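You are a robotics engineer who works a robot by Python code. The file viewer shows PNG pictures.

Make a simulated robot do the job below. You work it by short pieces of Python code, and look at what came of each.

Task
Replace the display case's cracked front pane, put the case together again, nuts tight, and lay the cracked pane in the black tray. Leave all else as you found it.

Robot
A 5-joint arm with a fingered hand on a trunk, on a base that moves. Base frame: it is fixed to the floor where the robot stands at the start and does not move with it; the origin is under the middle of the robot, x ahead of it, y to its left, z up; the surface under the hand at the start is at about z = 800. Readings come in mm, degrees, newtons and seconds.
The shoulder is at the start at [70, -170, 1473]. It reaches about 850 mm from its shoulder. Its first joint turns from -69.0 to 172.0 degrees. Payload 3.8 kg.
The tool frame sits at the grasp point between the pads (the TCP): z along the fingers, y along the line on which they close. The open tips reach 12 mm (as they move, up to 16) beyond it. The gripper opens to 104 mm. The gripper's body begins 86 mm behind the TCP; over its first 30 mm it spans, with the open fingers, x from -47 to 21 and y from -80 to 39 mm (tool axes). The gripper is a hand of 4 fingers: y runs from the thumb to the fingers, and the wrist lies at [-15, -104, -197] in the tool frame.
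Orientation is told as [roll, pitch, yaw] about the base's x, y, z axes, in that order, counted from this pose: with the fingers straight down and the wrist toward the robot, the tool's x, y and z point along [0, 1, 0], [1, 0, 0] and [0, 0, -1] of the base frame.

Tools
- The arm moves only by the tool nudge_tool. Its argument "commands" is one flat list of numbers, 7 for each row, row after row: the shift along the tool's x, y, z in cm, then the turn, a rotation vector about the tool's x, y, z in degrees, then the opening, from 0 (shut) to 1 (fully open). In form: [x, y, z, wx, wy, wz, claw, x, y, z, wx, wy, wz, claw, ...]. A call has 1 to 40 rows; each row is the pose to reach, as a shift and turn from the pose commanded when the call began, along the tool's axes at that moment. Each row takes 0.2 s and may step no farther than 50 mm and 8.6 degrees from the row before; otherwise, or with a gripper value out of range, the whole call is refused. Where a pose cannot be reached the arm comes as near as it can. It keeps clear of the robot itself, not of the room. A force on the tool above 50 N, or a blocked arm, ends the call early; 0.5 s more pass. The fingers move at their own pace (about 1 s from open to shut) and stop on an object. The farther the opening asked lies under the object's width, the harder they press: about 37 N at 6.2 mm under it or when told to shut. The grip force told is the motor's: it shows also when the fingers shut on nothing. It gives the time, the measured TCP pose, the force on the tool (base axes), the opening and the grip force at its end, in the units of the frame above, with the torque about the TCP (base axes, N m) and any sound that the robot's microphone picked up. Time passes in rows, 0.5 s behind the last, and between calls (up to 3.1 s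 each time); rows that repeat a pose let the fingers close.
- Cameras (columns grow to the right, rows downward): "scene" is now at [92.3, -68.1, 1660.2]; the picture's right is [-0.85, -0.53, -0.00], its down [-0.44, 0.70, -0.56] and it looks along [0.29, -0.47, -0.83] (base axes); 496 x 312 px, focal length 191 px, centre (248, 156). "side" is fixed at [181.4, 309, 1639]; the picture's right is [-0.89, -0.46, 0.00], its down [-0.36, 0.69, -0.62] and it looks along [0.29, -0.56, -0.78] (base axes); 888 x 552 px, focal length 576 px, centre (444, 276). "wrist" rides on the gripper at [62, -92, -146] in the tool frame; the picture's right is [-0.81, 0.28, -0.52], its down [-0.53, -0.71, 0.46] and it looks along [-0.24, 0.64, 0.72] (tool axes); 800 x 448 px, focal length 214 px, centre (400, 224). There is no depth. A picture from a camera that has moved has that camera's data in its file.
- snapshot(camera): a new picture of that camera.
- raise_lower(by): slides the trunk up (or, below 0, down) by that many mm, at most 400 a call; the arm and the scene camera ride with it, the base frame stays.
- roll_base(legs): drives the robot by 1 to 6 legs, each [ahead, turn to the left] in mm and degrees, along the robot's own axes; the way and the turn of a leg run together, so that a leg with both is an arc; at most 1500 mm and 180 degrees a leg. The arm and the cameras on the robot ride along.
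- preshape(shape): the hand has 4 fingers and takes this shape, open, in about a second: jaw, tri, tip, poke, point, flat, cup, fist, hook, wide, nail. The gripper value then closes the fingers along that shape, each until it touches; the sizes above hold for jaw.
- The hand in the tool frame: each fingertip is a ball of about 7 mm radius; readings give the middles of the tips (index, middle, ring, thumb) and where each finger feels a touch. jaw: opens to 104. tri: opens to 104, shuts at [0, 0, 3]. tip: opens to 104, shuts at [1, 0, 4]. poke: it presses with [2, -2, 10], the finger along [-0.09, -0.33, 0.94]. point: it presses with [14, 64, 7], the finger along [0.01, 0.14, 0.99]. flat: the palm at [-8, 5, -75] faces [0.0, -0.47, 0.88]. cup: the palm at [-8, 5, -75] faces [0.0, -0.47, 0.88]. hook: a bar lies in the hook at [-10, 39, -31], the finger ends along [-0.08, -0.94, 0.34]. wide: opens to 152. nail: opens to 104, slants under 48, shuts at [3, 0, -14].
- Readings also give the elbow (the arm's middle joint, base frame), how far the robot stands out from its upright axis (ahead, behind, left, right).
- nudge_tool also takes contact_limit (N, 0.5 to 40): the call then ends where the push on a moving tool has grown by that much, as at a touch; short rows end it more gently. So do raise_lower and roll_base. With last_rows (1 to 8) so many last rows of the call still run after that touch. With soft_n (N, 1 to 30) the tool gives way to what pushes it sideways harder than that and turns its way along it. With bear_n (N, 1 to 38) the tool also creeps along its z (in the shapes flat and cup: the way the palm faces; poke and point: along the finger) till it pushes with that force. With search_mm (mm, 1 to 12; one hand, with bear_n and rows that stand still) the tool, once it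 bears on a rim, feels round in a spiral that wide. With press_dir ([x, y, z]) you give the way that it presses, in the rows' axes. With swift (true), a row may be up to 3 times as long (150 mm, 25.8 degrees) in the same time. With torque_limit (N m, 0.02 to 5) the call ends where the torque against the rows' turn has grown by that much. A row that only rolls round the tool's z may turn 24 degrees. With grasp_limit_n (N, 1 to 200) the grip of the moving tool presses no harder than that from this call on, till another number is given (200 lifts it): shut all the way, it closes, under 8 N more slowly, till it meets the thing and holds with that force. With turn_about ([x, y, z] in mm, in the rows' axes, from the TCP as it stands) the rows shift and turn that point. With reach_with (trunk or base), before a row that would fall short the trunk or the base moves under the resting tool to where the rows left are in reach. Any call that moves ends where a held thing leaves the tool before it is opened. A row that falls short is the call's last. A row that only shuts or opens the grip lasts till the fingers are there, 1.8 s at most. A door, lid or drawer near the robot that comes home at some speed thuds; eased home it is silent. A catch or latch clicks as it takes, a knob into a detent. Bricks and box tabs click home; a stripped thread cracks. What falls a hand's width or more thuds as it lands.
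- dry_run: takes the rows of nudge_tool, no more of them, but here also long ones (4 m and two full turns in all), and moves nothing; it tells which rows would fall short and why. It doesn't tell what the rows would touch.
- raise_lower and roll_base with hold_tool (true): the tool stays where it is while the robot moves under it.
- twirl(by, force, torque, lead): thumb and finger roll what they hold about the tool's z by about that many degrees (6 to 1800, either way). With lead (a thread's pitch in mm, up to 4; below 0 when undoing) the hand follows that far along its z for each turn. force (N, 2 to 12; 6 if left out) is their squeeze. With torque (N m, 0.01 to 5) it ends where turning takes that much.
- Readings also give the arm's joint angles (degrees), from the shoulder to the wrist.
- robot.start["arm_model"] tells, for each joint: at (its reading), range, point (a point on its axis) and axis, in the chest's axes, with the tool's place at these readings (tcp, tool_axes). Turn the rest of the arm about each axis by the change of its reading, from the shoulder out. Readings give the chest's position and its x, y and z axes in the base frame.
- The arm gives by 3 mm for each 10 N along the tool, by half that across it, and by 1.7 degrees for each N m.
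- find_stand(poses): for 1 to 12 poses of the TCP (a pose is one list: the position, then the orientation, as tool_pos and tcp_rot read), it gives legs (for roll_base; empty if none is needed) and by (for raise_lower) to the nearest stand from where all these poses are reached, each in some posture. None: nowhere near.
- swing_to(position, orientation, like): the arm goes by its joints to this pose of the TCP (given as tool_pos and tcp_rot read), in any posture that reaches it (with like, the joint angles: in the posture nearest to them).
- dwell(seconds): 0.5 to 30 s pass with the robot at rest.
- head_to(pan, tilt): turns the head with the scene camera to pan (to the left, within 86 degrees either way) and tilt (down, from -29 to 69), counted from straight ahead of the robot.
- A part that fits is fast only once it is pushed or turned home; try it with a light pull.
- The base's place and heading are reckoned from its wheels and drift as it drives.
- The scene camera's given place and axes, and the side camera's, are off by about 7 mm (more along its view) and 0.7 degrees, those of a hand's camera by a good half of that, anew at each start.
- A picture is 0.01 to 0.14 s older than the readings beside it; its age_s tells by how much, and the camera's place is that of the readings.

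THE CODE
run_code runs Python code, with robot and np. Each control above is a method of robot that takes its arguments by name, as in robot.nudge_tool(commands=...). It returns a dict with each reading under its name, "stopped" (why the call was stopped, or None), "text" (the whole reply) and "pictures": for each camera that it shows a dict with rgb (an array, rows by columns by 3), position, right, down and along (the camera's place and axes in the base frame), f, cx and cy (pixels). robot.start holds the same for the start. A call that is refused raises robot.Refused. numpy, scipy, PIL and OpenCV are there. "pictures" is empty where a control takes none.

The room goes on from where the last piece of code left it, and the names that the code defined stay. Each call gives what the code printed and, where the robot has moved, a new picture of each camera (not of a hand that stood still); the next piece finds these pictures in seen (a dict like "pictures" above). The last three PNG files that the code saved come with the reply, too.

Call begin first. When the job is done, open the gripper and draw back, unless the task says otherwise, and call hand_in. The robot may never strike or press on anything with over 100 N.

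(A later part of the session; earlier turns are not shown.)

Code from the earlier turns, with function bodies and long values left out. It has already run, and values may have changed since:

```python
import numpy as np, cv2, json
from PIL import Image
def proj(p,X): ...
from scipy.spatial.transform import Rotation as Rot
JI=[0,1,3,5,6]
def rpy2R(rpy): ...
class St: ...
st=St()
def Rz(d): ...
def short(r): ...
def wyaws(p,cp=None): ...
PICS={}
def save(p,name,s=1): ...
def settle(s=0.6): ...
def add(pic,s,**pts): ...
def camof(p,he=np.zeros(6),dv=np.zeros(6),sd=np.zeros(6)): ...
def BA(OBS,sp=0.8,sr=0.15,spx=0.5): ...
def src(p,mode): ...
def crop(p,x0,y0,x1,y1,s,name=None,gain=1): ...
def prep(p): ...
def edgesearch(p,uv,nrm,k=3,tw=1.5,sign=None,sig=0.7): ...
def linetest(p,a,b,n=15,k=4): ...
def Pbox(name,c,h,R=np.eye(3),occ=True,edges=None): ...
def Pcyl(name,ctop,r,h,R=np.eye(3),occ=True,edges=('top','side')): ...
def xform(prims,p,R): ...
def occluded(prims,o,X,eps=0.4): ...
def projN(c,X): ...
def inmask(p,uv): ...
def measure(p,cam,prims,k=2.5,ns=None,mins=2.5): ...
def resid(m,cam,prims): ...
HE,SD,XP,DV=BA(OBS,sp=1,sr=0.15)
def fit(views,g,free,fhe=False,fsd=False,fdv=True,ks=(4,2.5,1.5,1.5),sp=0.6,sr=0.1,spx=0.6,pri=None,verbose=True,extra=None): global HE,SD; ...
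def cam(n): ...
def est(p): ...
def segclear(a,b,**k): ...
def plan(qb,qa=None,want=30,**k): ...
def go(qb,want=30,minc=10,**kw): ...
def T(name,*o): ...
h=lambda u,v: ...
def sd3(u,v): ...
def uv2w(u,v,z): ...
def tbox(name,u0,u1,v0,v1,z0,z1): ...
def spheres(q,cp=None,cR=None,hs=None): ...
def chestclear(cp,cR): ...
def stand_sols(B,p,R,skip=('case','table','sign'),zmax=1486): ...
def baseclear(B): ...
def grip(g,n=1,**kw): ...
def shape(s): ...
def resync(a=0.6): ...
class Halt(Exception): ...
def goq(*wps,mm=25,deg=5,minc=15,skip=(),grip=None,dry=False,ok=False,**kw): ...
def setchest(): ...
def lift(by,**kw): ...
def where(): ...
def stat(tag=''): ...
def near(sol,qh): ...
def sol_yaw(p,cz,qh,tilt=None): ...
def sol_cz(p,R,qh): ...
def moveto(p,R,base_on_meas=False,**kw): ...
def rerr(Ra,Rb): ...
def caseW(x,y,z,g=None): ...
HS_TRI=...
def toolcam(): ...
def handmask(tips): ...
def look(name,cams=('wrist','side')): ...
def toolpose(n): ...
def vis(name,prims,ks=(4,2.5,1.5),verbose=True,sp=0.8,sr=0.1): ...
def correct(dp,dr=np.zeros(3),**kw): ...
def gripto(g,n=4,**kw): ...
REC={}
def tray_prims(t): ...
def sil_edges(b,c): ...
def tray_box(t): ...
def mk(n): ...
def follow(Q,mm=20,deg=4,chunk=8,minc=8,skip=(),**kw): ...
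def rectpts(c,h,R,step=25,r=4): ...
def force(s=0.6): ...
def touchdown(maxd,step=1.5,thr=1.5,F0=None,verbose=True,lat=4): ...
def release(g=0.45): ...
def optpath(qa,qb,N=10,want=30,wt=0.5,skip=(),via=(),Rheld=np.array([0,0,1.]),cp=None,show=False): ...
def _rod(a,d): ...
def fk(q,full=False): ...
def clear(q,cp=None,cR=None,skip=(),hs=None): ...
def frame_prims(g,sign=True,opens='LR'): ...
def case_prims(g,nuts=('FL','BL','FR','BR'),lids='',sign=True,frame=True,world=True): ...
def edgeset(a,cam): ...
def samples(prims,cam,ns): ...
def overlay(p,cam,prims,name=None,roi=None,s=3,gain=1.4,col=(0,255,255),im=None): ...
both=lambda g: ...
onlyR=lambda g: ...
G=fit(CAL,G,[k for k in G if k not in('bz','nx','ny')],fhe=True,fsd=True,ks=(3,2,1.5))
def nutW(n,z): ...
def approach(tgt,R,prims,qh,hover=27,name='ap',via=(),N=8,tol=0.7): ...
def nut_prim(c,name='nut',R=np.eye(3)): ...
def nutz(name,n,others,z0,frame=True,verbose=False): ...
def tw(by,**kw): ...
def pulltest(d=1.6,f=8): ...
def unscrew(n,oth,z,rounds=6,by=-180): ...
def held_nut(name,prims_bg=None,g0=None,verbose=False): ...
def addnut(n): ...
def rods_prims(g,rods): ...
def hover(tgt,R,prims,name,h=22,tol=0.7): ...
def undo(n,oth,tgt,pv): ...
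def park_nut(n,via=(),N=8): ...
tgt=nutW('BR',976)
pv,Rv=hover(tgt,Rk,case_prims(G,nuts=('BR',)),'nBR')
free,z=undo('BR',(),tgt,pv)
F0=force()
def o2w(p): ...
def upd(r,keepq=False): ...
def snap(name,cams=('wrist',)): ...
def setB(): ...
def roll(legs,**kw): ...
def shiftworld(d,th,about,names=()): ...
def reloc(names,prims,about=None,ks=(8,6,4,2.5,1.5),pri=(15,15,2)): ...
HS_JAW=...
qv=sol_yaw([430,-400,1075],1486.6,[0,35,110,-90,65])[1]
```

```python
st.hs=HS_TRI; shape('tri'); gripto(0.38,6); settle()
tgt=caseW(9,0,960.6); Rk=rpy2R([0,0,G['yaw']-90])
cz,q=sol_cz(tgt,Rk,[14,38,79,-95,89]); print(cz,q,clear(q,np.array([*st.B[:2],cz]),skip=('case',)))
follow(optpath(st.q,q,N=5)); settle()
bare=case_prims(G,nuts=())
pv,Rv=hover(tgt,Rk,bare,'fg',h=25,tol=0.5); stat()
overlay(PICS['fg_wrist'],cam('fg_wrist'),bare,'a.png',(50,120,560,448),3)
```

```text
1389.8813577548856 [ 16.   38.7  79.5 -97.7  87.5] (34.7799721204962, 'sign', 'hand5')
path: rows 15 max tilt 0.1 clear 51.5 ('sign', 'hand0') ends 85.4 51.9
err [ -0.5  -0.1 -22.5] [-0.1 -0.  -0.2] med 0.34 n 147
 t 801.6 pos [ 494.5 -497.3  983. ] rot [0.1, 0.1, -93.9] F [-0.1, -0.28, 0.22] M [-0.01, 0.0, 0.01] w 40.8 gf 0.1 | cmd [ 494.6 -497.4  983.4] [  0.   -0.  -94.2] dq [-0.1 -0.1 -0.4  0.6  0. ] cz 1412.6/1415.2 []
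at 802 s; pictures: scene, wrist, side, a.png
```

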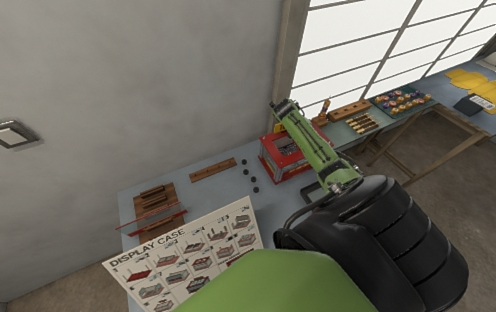

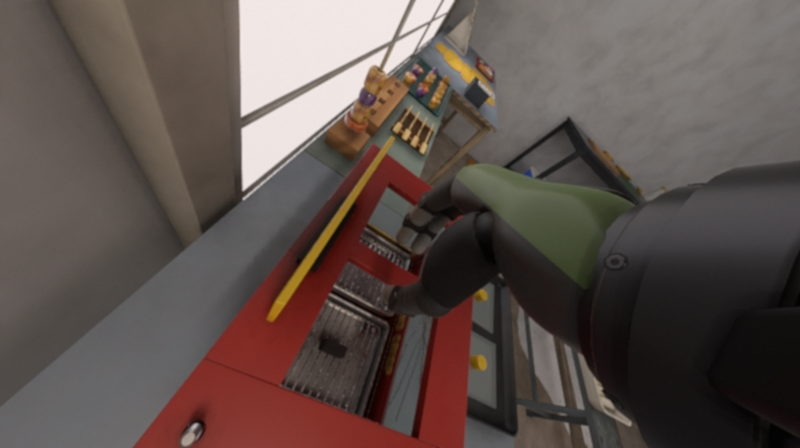

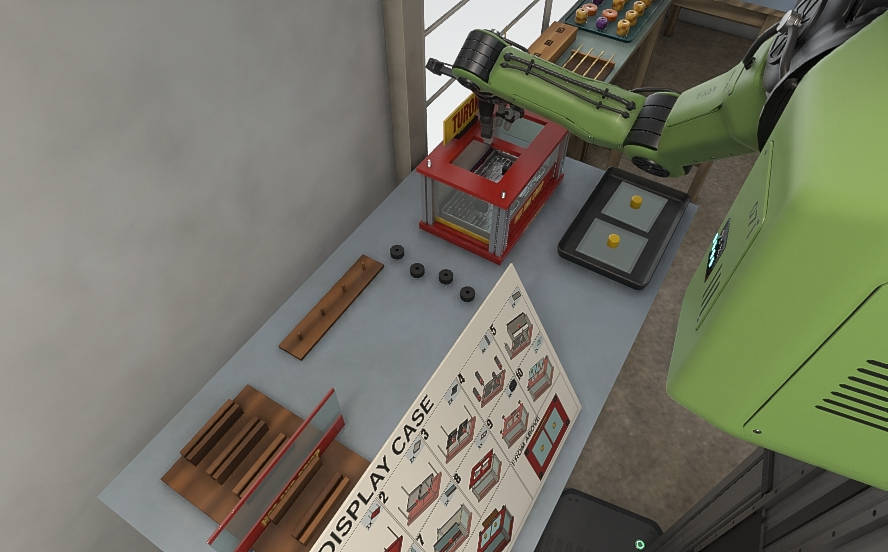

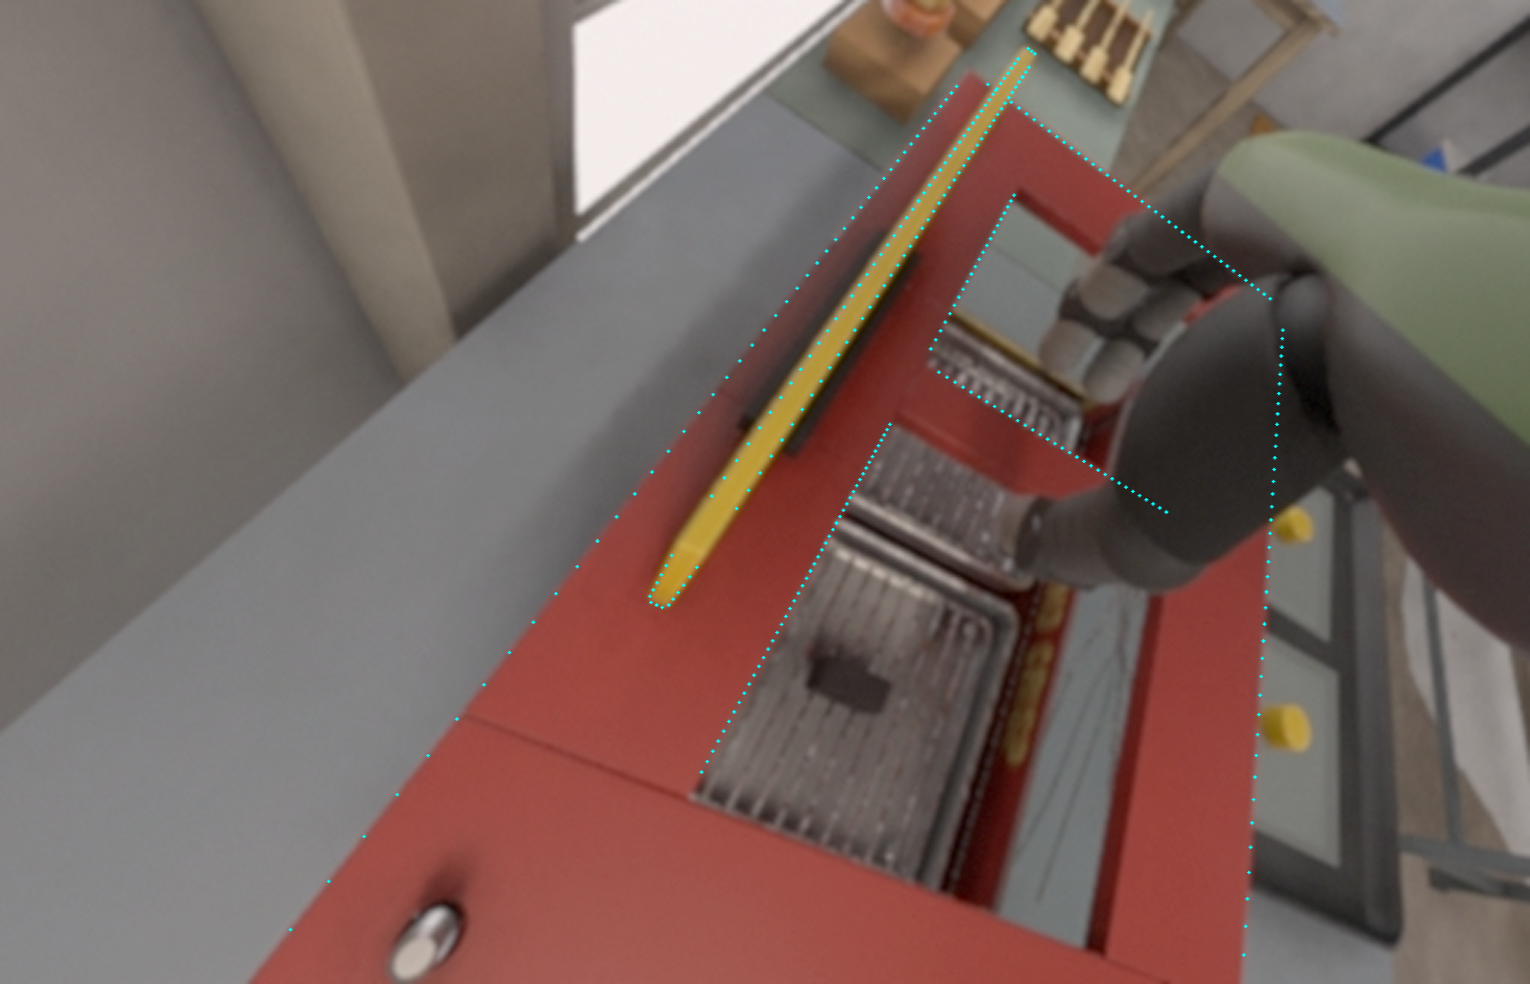

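```python
def wrench(s=1.5):
    F=[];M=[]
    for i in range(4):
        r=settle(0.5); F.append(r['mean force']); M.append(r['moment'])
    return np.mean(F,0),np.mean(M,0)
r=lift(tgt[2]-pv[2],contact_limit=3); settle(); pv,Rv=vis('fg1',bare); print(tgt-pv,rerr(Rk,Rv))
if abs(tgt[2]-pv[2])>0.7: lift(tgt[2]-pv[2]); settle(); pv,Rv=vis('fg1',bare); print(tgt-pv,rerr(Rk,Rv))
gripto(0.26,2); grip(0,grasp_limit_n=12); grip(0,grasp_limit_n=30); settle(); stat(); print(st.r['fingertips'])
REC['frame_grasp']=dict(q=st.q.copy(),cz=st.cz,B=st.B.copy(),pose=vis('fg2',bare))
F0,M0=wrench(); print(F0,np.round(M0,3).tolist())
for d in (2,2,2):
    lift(d); F,M=wrench(); print(d,F,np.round(M,3).tolist(),st.r['width'],st.r['grasp_force'])
look('fg3'); stat()
Image.fromarray(np.hstack([crop(PICS[k+'_wrist'],130,200,460,448,3,None,1.5) for k in('fg2','fg3')])).save('a.png')
Image.fromarray(np.hstack([crop(PICS[k+'_side'],410,70,590,270,5,None,1.3) for k in('fg2','fg3')])).save('b.png')
```

```text
fg1_wrist 142 / 147 med 0.29 [0.55, -1.08, 0.06, 0.02, 0.13, -0.09]
[-0.2 -0.5  0.2] [-0.1 -0.  -0.2]
 t 808.8 pos [ 493.9 -496.   959.9] rot [0.1, 0.1, -94.0] F [-0.73, -0.6, 0.3] M [-0.01, -0.02, -0.04] w 8.6 gf 29.6 | cmd [ 494.6 -497.4  960.9] [  0.   -0.  -94.2] dq [-0.2 -0.1 -0.2  0.5  0.1] cz 1390.1/1393.4 ['touch: [[9.6, 8.7, 4.3], [-6.8, 9.4, 4.1], -, [1.0, -8.9, 2.5]]']
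[[10.1, 11.3, 4.0], [-6.8, 10.8, 3.8], [-24.9, -4.0, -65.0], [1.7, -11.4, 1.9]]

   fg2_wrist 145 / 147 med 0.43 [-0.43, -1.47, 0.07, -0.03, -0.15, -0.11]
[-0.8 -0.3 -0.1] [-0.022, 0.012, -0.062]
2 [-2.2 -1.9 -0.8] [-0.028, 0.028, -0.052] 7.1 29.8
2 [-3.6 -1.5 -3. ] [-0.032, 0.002, 0.03] 8.1 29.6
2 [-2.7 -1.5 -3.7] [-0.053, 0.035, 0.032] 8.0 29.8
 t 818.9 pos [ 492.8 -496.   966.3] rot [-0.1, 0.1, -94.2] F [-2.63, -1.55, -3.66] M [-0.07, 0.03, 0.03] w 8.0 gf 29.8 | cmd [ 494.6 -497.4  966.9] [  0.   -0.  -94.2] dq [-0.1 -0.1  0.   0.   0. ] cz 1396.1/1396.0 ['touch: [[7.8, 8.6, 3.3], [-8.1, 8.8, 4.4], -, [1.9, -9.4, 2.2]]']
at 819 s; pictures: scene, wrist, side, a.png, b.png
```

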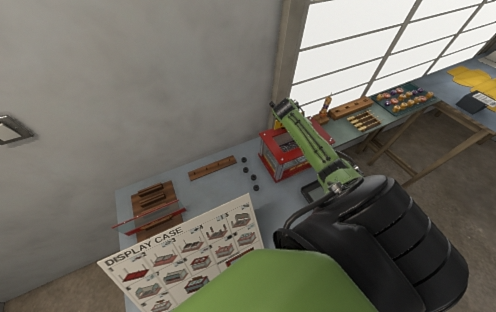

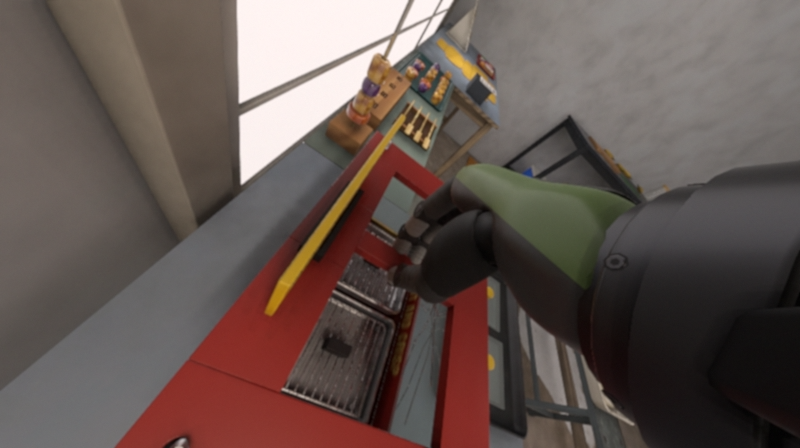

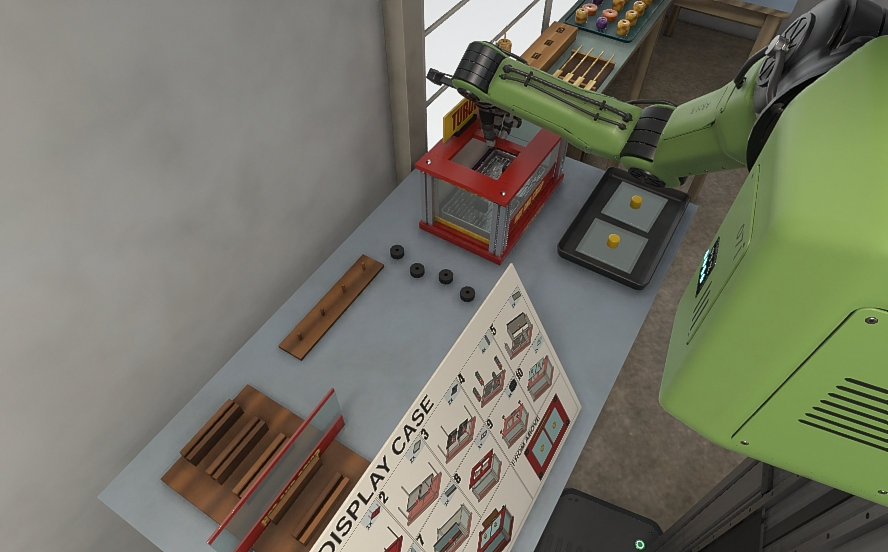

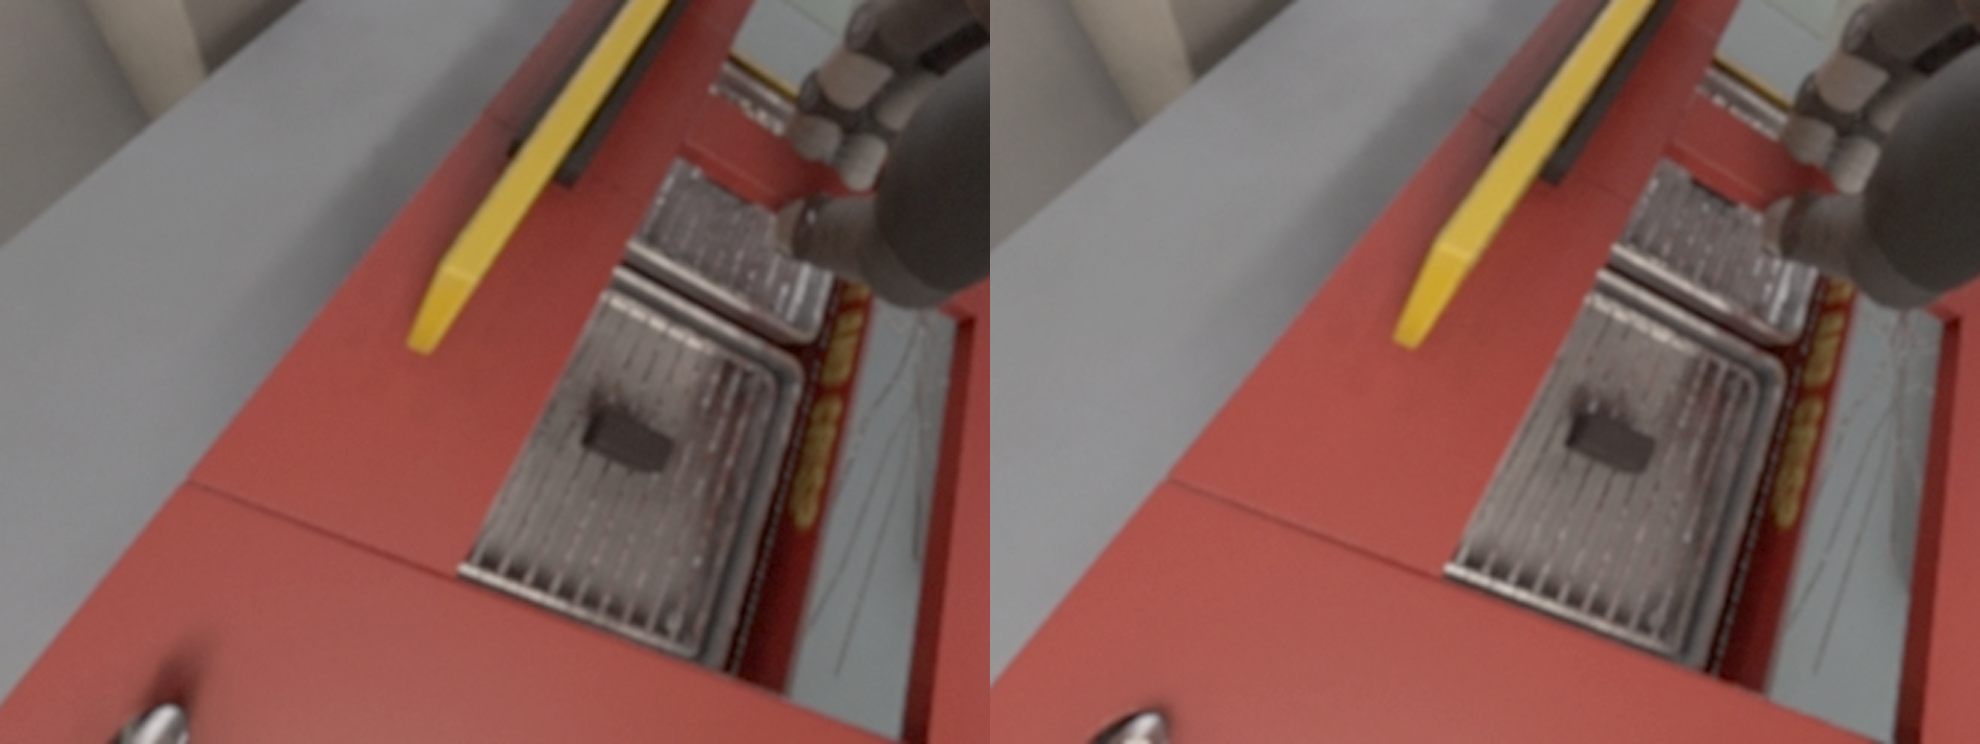

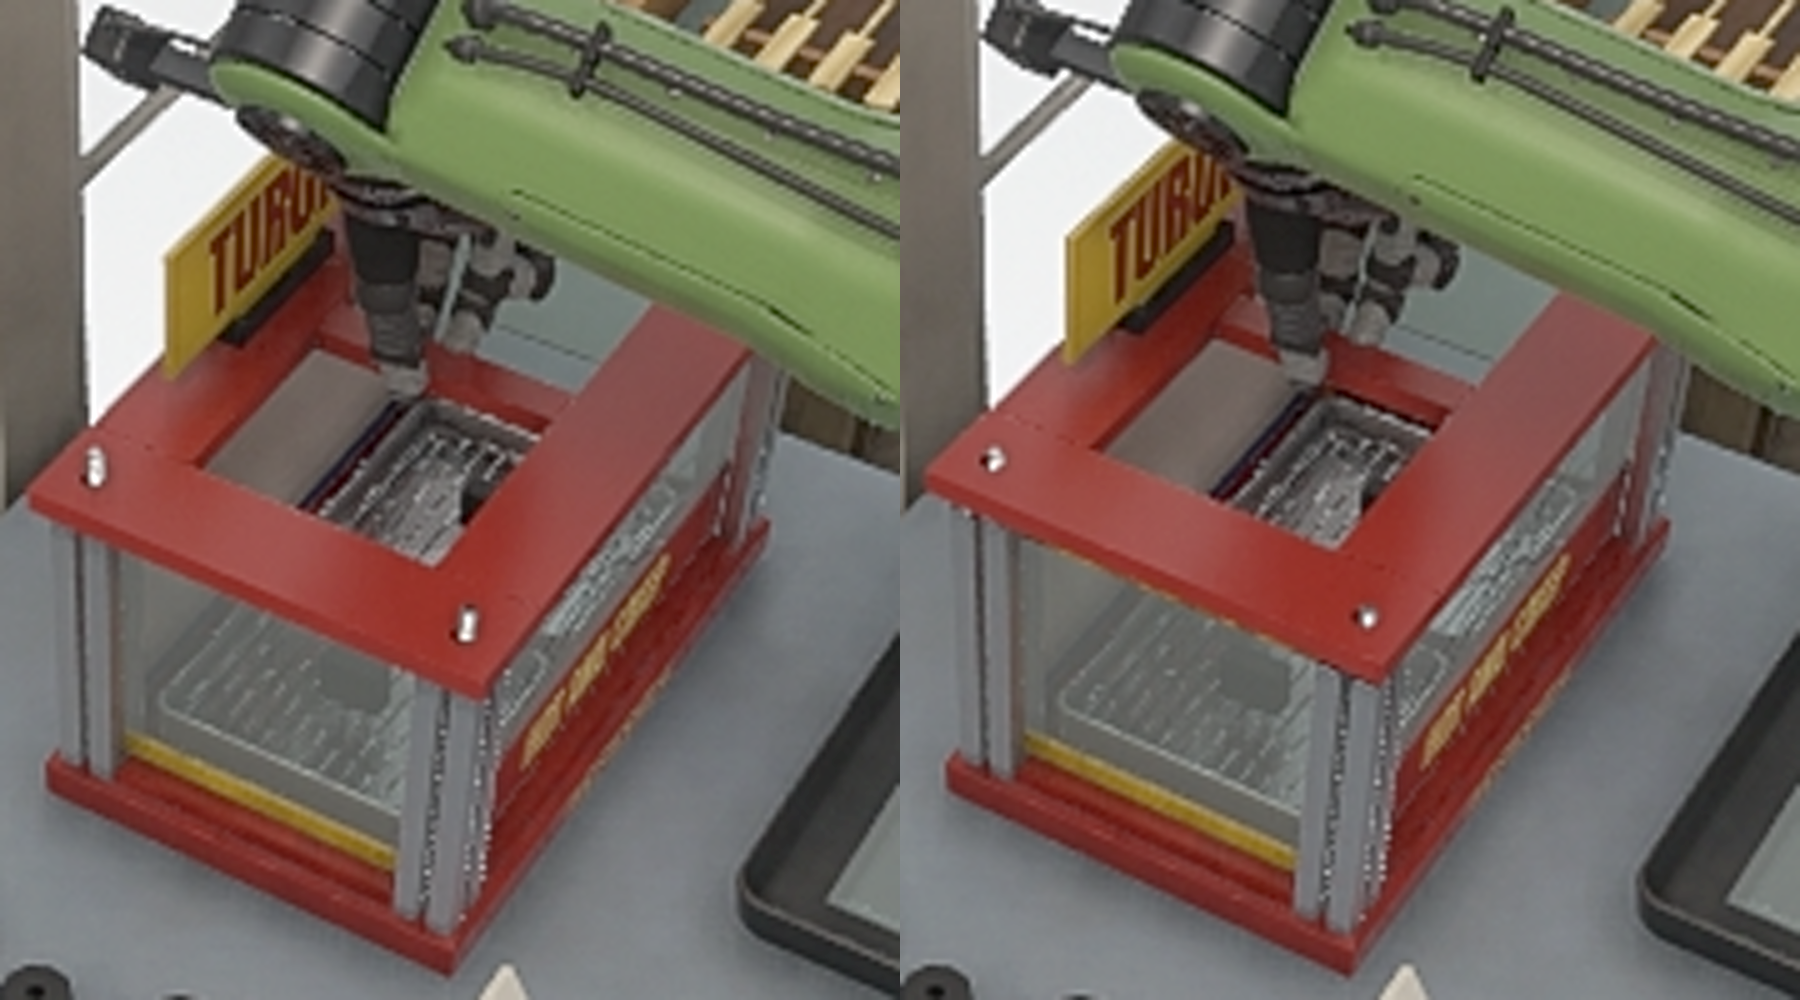

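```python
for i in range(8):
    lift(3); F=force(); print(round(st.cz-REC['frame_grasp']['cz'],1),F,st.r['moment'],st.r['width'])
    look(f'fl{i}')
    if F[2]<-8 or np.hypot(F[0],F[1])>7: break
F,M=wrench(); print(F,np.round(M,3).tolist()); stat()
Image.fromarray(np.hstack([crop(PICS[k+'_wrist'],130,100,460,448,3,None,1.5) for k in('fg2',f'fl{i}')])).save('a.png')
Image.fromarray(np.hstack([crop(PICS[k+'_side'],410,70,590,270,5,None,1.3) for k in('fl4',f'fl{i}')])).save('b.png')
```

```text
9.0 [-3.  -2.9 -4.1] [0.0, -0.01, -0.08] 7.9
12.0 [-2.7 -2.4 -4.2] [0.03, 0.04, -0.08] 8.3
15.0 [-2.5 -1.3 -3.3] [-0.01, 0.02, -0.09] 8.3
18.0 [-2.  -1.6 -2.9] [0.0, 0.03, -0.06] 8.3
21.0 [-1.6 -2.7 -2.9] [0.03, 0.01, -0.08] 8.1
24.0 [-0.4 -3.5 -3.3] [0.01, 0.03, -0.06] 8.3
27.0 [ 0.1 -2.8 -3.3] [-0.02, 0.05, -0.06] 8.3
30.0 [ 0.4 -1.9 -2.7] [-0.03, 0.01, -0.08] 8.3
[ 0.3 -2.  -2.7] [-0.008, 0.01, -0.053]
 t 831.1 pos [ 494.6 -496.7  989.7] rot [0.0, 0.1, -94.3] F [0.34, -2.38, -3.02] M [0.0, 0.0, -0.07] w 8.2 gf 29.8 | cmd [ 494.6 -497.4  990.9] [  0.   -0.  -94.2] dq [ 0.1 -0.1 -0.1  0.   0. ] cz 1420.1/1419.7 ['touch: [[9.3, 9.1, 3.7], [-8.8, 8.7, 3.6], -, [0.7, -8.3, 3.1]]']
at 831 s; pictures: scene, wrist, side, a.png, b.png
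```

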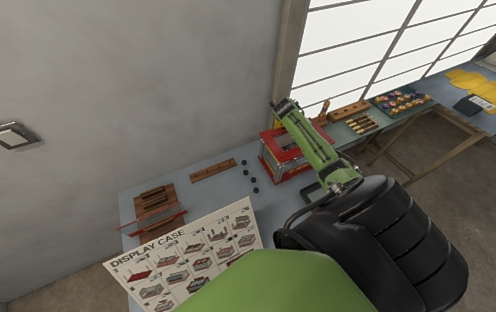

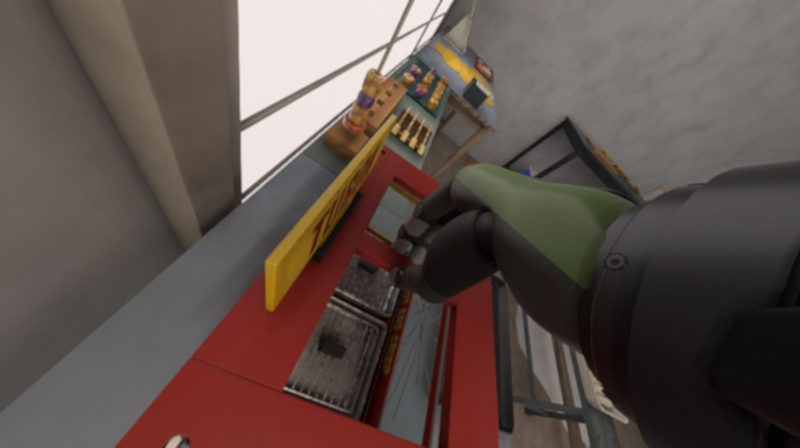

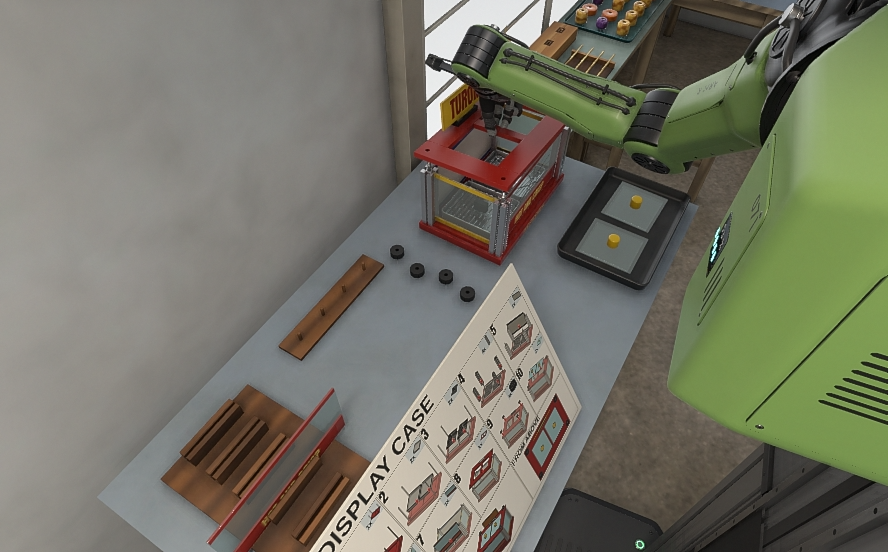

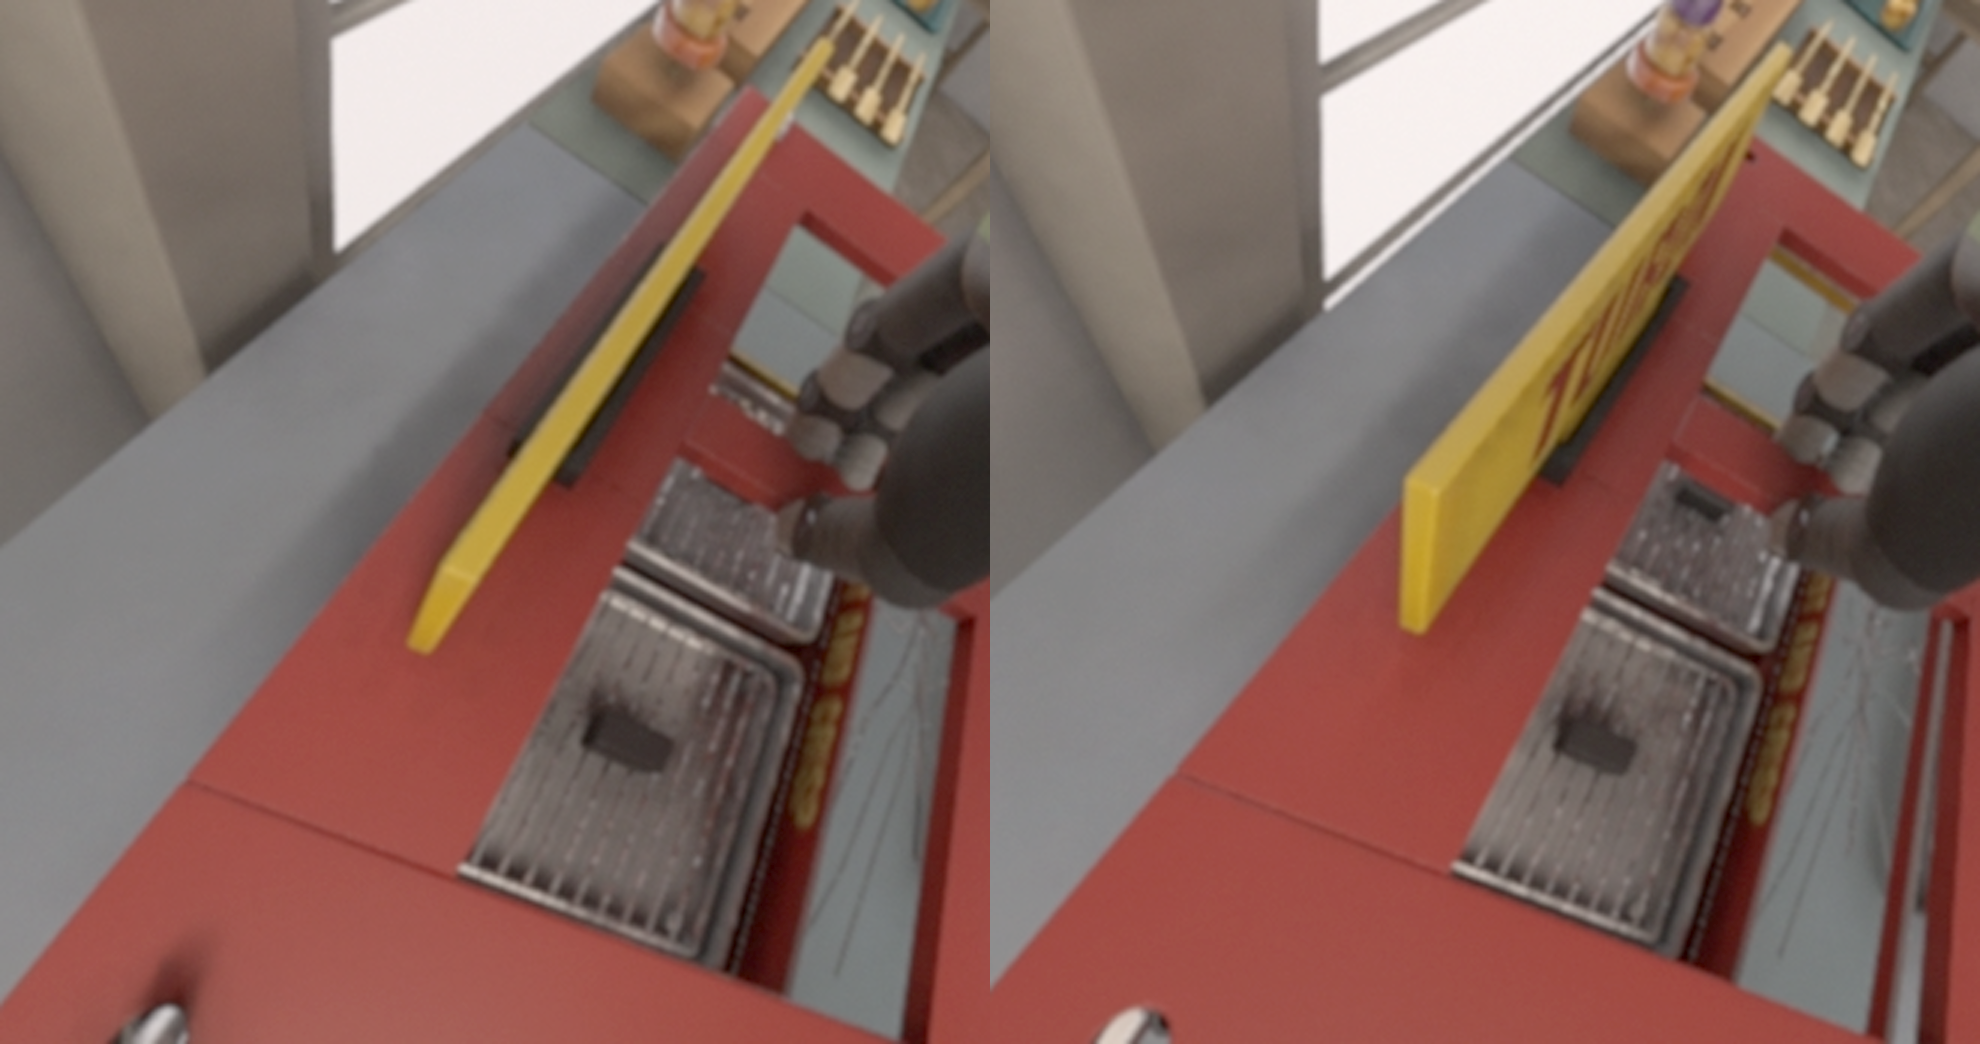

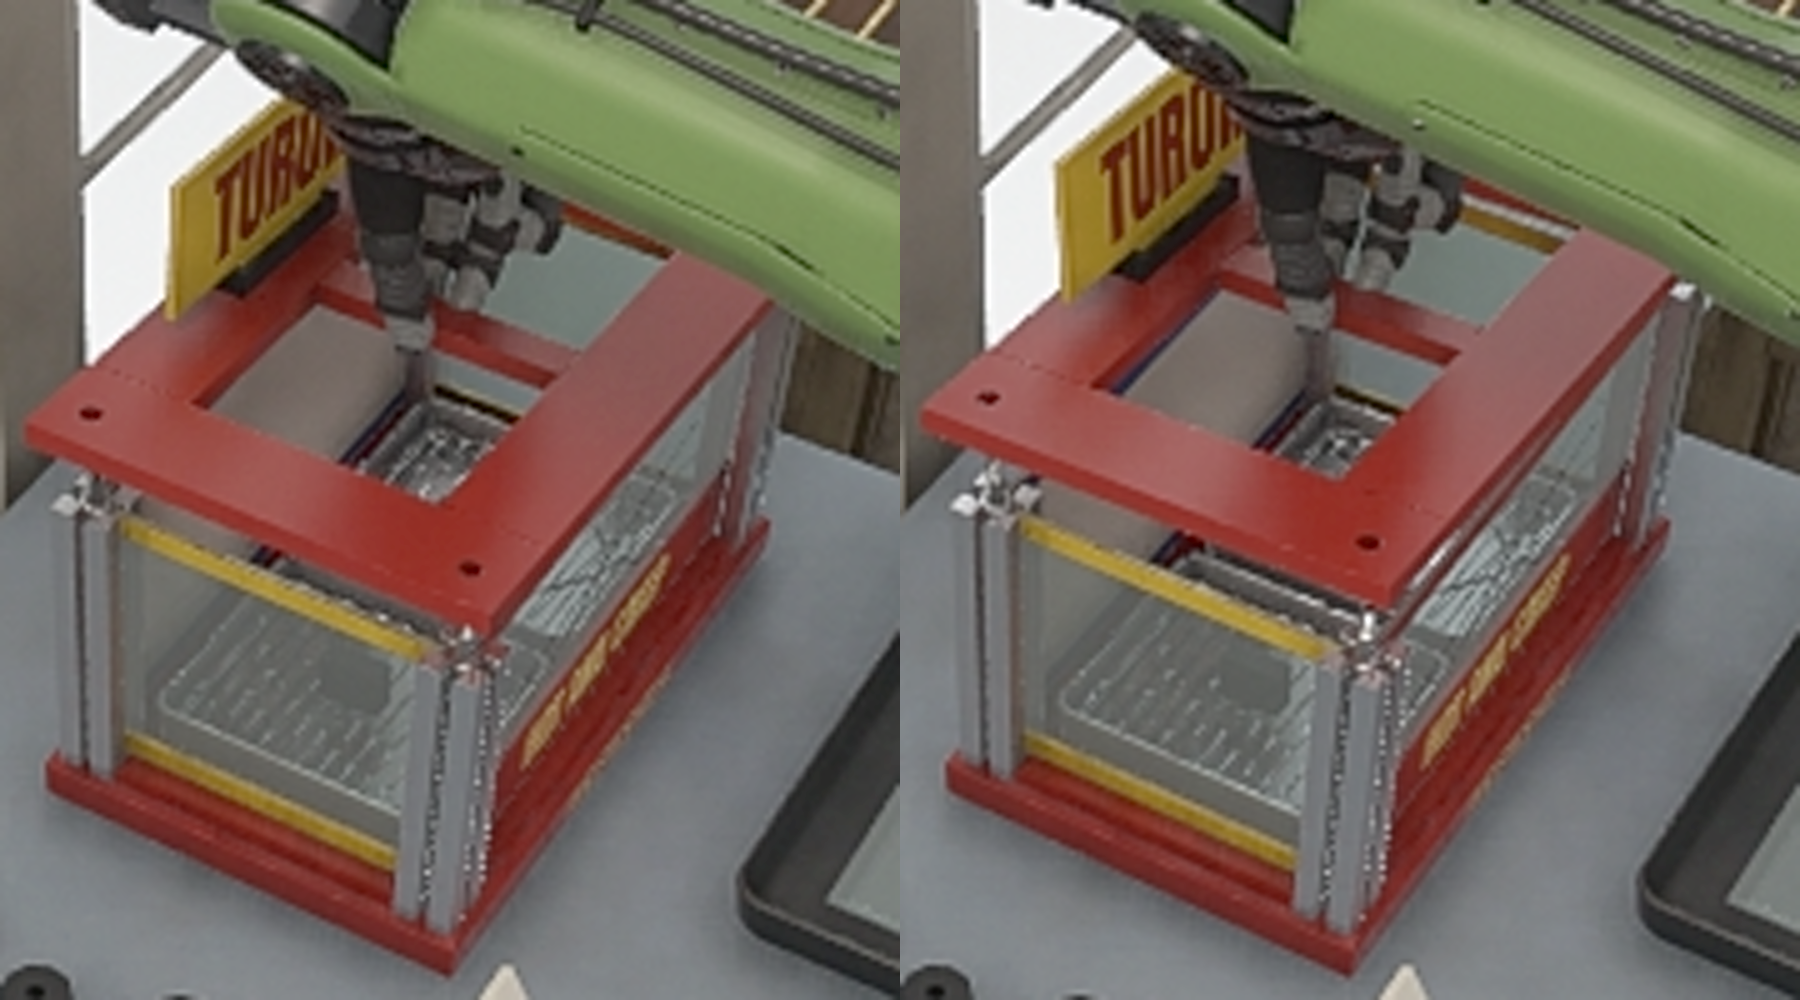

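```python
def pose6(g,pre=''): return np.array([g[pre+'x'],g[pre+'y'],g[pre+'z']]),Rot.from_rotvec(np.radians([g[pre+'rx'],g[pre+'ry'],g[pre+'rz']])).as_matrix()
def frame_local():
    o=[Pbox('frame',[0,0,-G['ft']/2],[G['hx'],G['hy'],G['ft']/2],edges='sil')]
    for n,s_ in (('L',1),('R',-1)): o.append(Pbox('open'+n,[0,s_*(G['oy0']+G['oy1'])/2,0],[G['ox'],(G['oy1']-G['oy0'])/2,.01],occ=False,edges='near'))
    for n,a,b in (('FL',-1,1),('BL',1,1),('FR',-1,-1),('BR',1,-1)): o.append(Pcyl('h'+n,[75*a,125*b,0.01],3.6,0.02,occ=False,edges=('top',)))
    o.append(Pbox('signocc',[77,0,37],[7,78,30],edges=()))
    return o
def frame_at(g): # g relative to the seated pose
    p,R=pose6(g); return xform(frame_local(),caseW(0,0,G['zt'])+p,R@Rz(G['yaw']))
def armmask(p,q=None):
    """mask polygons for the arm in a side/scene picture"""
    c=camof(p,sd=SD if p['cam']=='side' else np.zeros(6)); pp,R,pts=fk(p['q'],True); W_=lambda X:p['cp']+p['cR']@X
    th=np.arange(10)*np.pi/5; circ=np.c_[np.cos(th),np.sin(th)]; out=[]
    T_=lambda v:pp+R@np.array(v,float)
    segs=[(pts[1],75,pts[2],60),(pts[2],58,pts[3],48),(pts[3],48,T_([-12,-10,-90]),44),(T_([62,-92,-146]),26,T_([0,-90,-160]),26),(T_([-11,35,-70]),32,T_([-5,20,0]),24),(T_([0,-35,-70]),24,T_([0,-22,0]),18)]
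    for a,ra,b,rb in segs:
        P_=[]
        for X,r_ in((a,ra),(b,rb)):
            X=W_(X); d=(X-c['position'])@c['along']
            if d>60: P_.append(proj(c,X)+circ*r_*c['f']/d)
        if P_: out.append(cv2.convexHull(np.vstack(P_).astype(np.float32))[:,0,:].tolist())
    return out
def look(name,cams=('wrist','side')):
    p=snap(name,cams); p['mask']=handmask(p['tips'])
    if 'side' in cams: PICS[name+'_side']['mask']=armmask(PICS[name+'_side'])
    return p
def fitframe(name,g0,ks=(5,3,2,1.5),side=True,verbose=True):
    v={name+'_wrist':frame_at}
    if side: v[name+'_side']=frame_at; PICS[name+'_side']['mask']=armmask(PICS[name+'_side'])
    return fit(v,g0,['x','y','z','rx','ry','rz'],ks=ks,sp=0.5,sr=0.08,pri=dict(x=5,y=5,z=5,rx=3,ry=3,rz=2),verbose=verbose)
gf=fitframe('fg2',dict(x=0,y=0,z=0,rx=0,ry=0,rz=0))
gf=fitframe('fl7',dict(x=0,y=0,z=28,rx=2,ry=0,rz=0))
overlay(PICS['fl7_wrist'],cam('fl7_wrist'),frame_at(gf),'a.png',(100,100,560,448),3)
overlay(PICS['fl7_side'],cam('fl7_side'),frame_at(gf),'b.png',(400,70,600,270),5)
```

```text
x=1.00(0.26) y=0.87(0.38) z=-0.35(0.38) rx=0.22(0.12) ry=-0.28(0.14) rz=0.23(0.09)
   fg2_wrist 71 / 74 med 0.20 [0.56, 0.25, -0.09, -0.0, 0.01, -0.01]
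   fg2_side 83 / 92 med 0.26 
x=0.98(0.26) y=1.08(0.38) z=28.62(0.36) rx=4.35(0.11) ry=1.93(0.12) rz=-0.65(0.09)
   fl7_wrist 87 / 92 med 0.24 [0.43, 0.05, 0.12, 0.01, -0.02, -0.04]
   fl7_side 89 / 91 med 0.15
at 831 s; pictures: a.png, b.png
```

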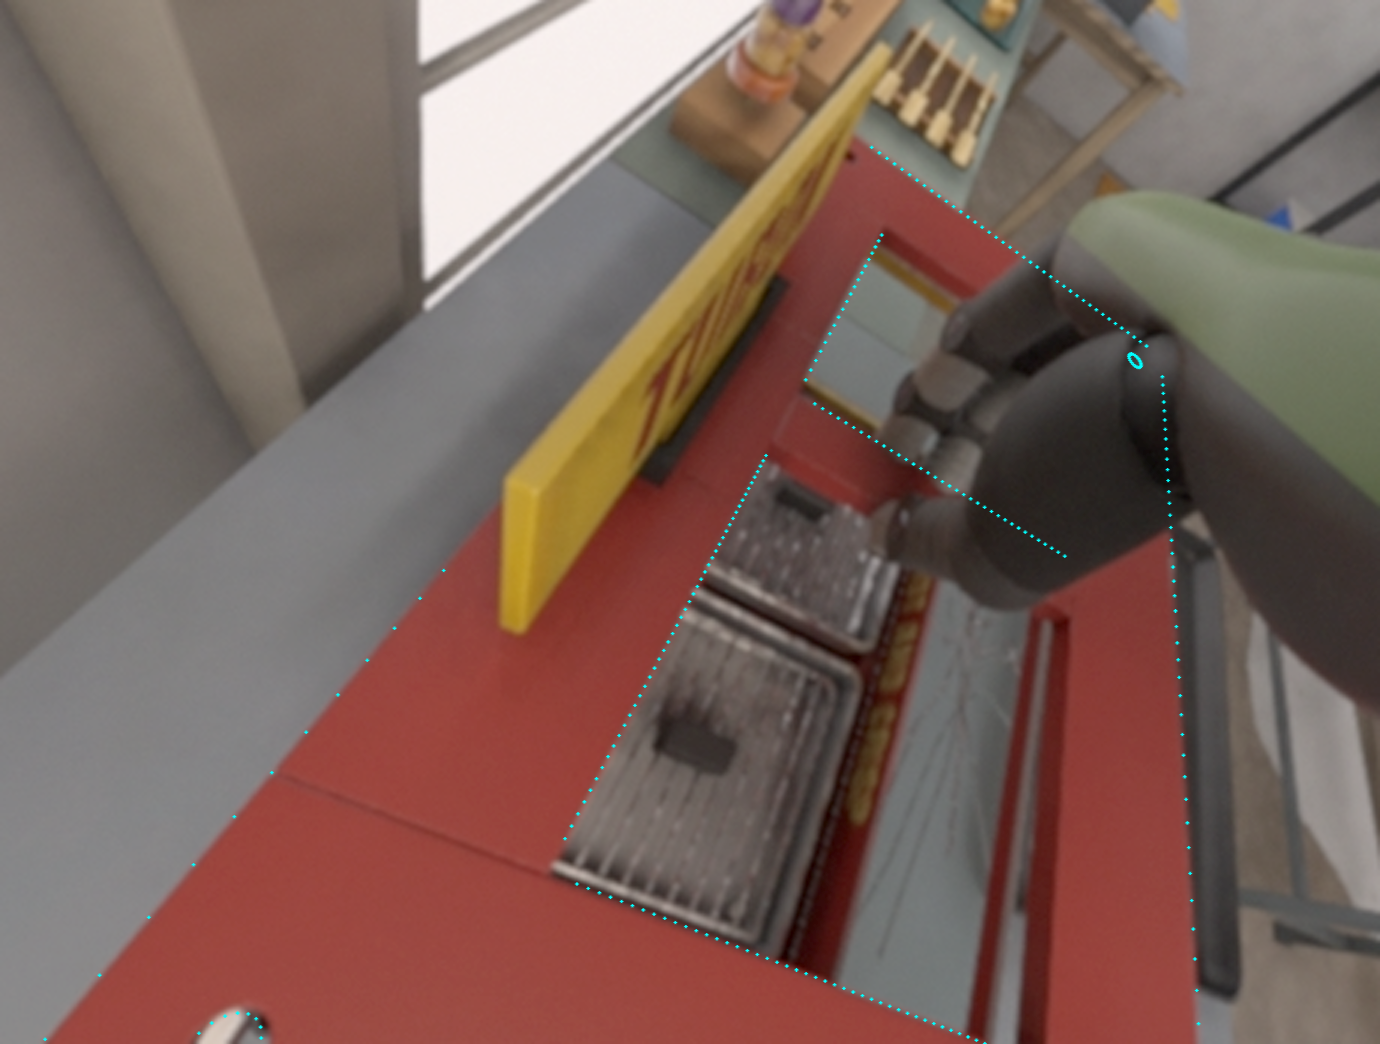

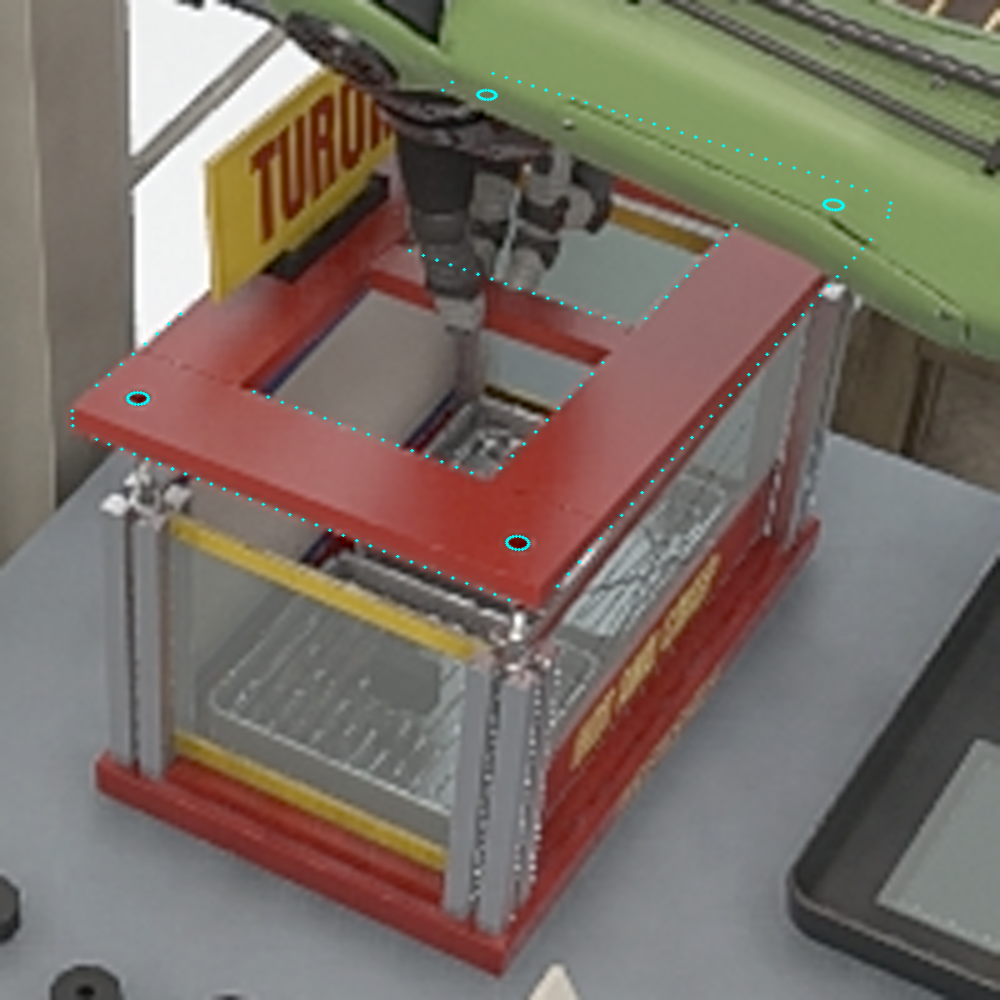

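```python
def fstat(name):
    global gf
    F=force(); look(name); g0=dict(gf); g0['z']=st.cz-REC['frame_grasp']['cz']-1.5
    gf=fitframe(name,g0,verbose=False); print(name,'lift %.1f'%(st.cz-REC['frame_grasp']['cz']),F,st.r['moment'],' '.join(f'{k}={v:.2f}' for k,v in gf.items()),'w',st.r['width'])
correct(np.array([0,-0.9,0])); fstat('fm0')
for i in range(5):
    lift(3); fstat(f'fm{i+1}')
overlay(PICS['fm5_side'],cam('fm5_side'),frame_at(gf),'b.png',(400,50,600,270),5)
```

```text
fm0 lift 31.0 [ 0.3 -1.9 -2.9] [-0.01, 0.03, -0.05] x=1.56 y=0.83 z=28.72 rx=4.33 ry=2.59 rz=-0.48 w 8.2
fm1 lift 34.0 [ 0.5 -1.5 -2.9] [-0.04, 0.02, -0.03] x=1.09 y=1.42 z=32.31 rx=3.75 ry=2.50 rz=-0.31 w 8.2
fm2 lift 37.0 [ 0.5  0.1 -2.7] [-0.02, 0.01, -0.01] x=0.99 y=1.64 z=35.90 rx=3.00 ry=2.16 rz=1.68 w 8.2
fm3 lift 40.0 [ 0.   0.2 -2.7] [0.02, 0.01, 0.01] x=1.42 y=1.35 z=38.10 rx=2.94 ry=2.45 rz=0.70 w 8.3
fm4 lift 43.0 [ 0.2  0.4 -2.6] [-0.05, -0.01, 0.01] x=1.02 y=1.50 z=42.24 rx=2.92 ry=2.51 rz=0.68 w 8.3
fm5 lift 46.0 [-0.3  0.3 -2.7] [-0.01, 0.02, 0.04] x=1.21 y=2.37 z=45.96 rx=2.91 ry=2.19 rz=0.90 w 8.3
at 839 s; pictures: scene, wrist, side, b.png
```

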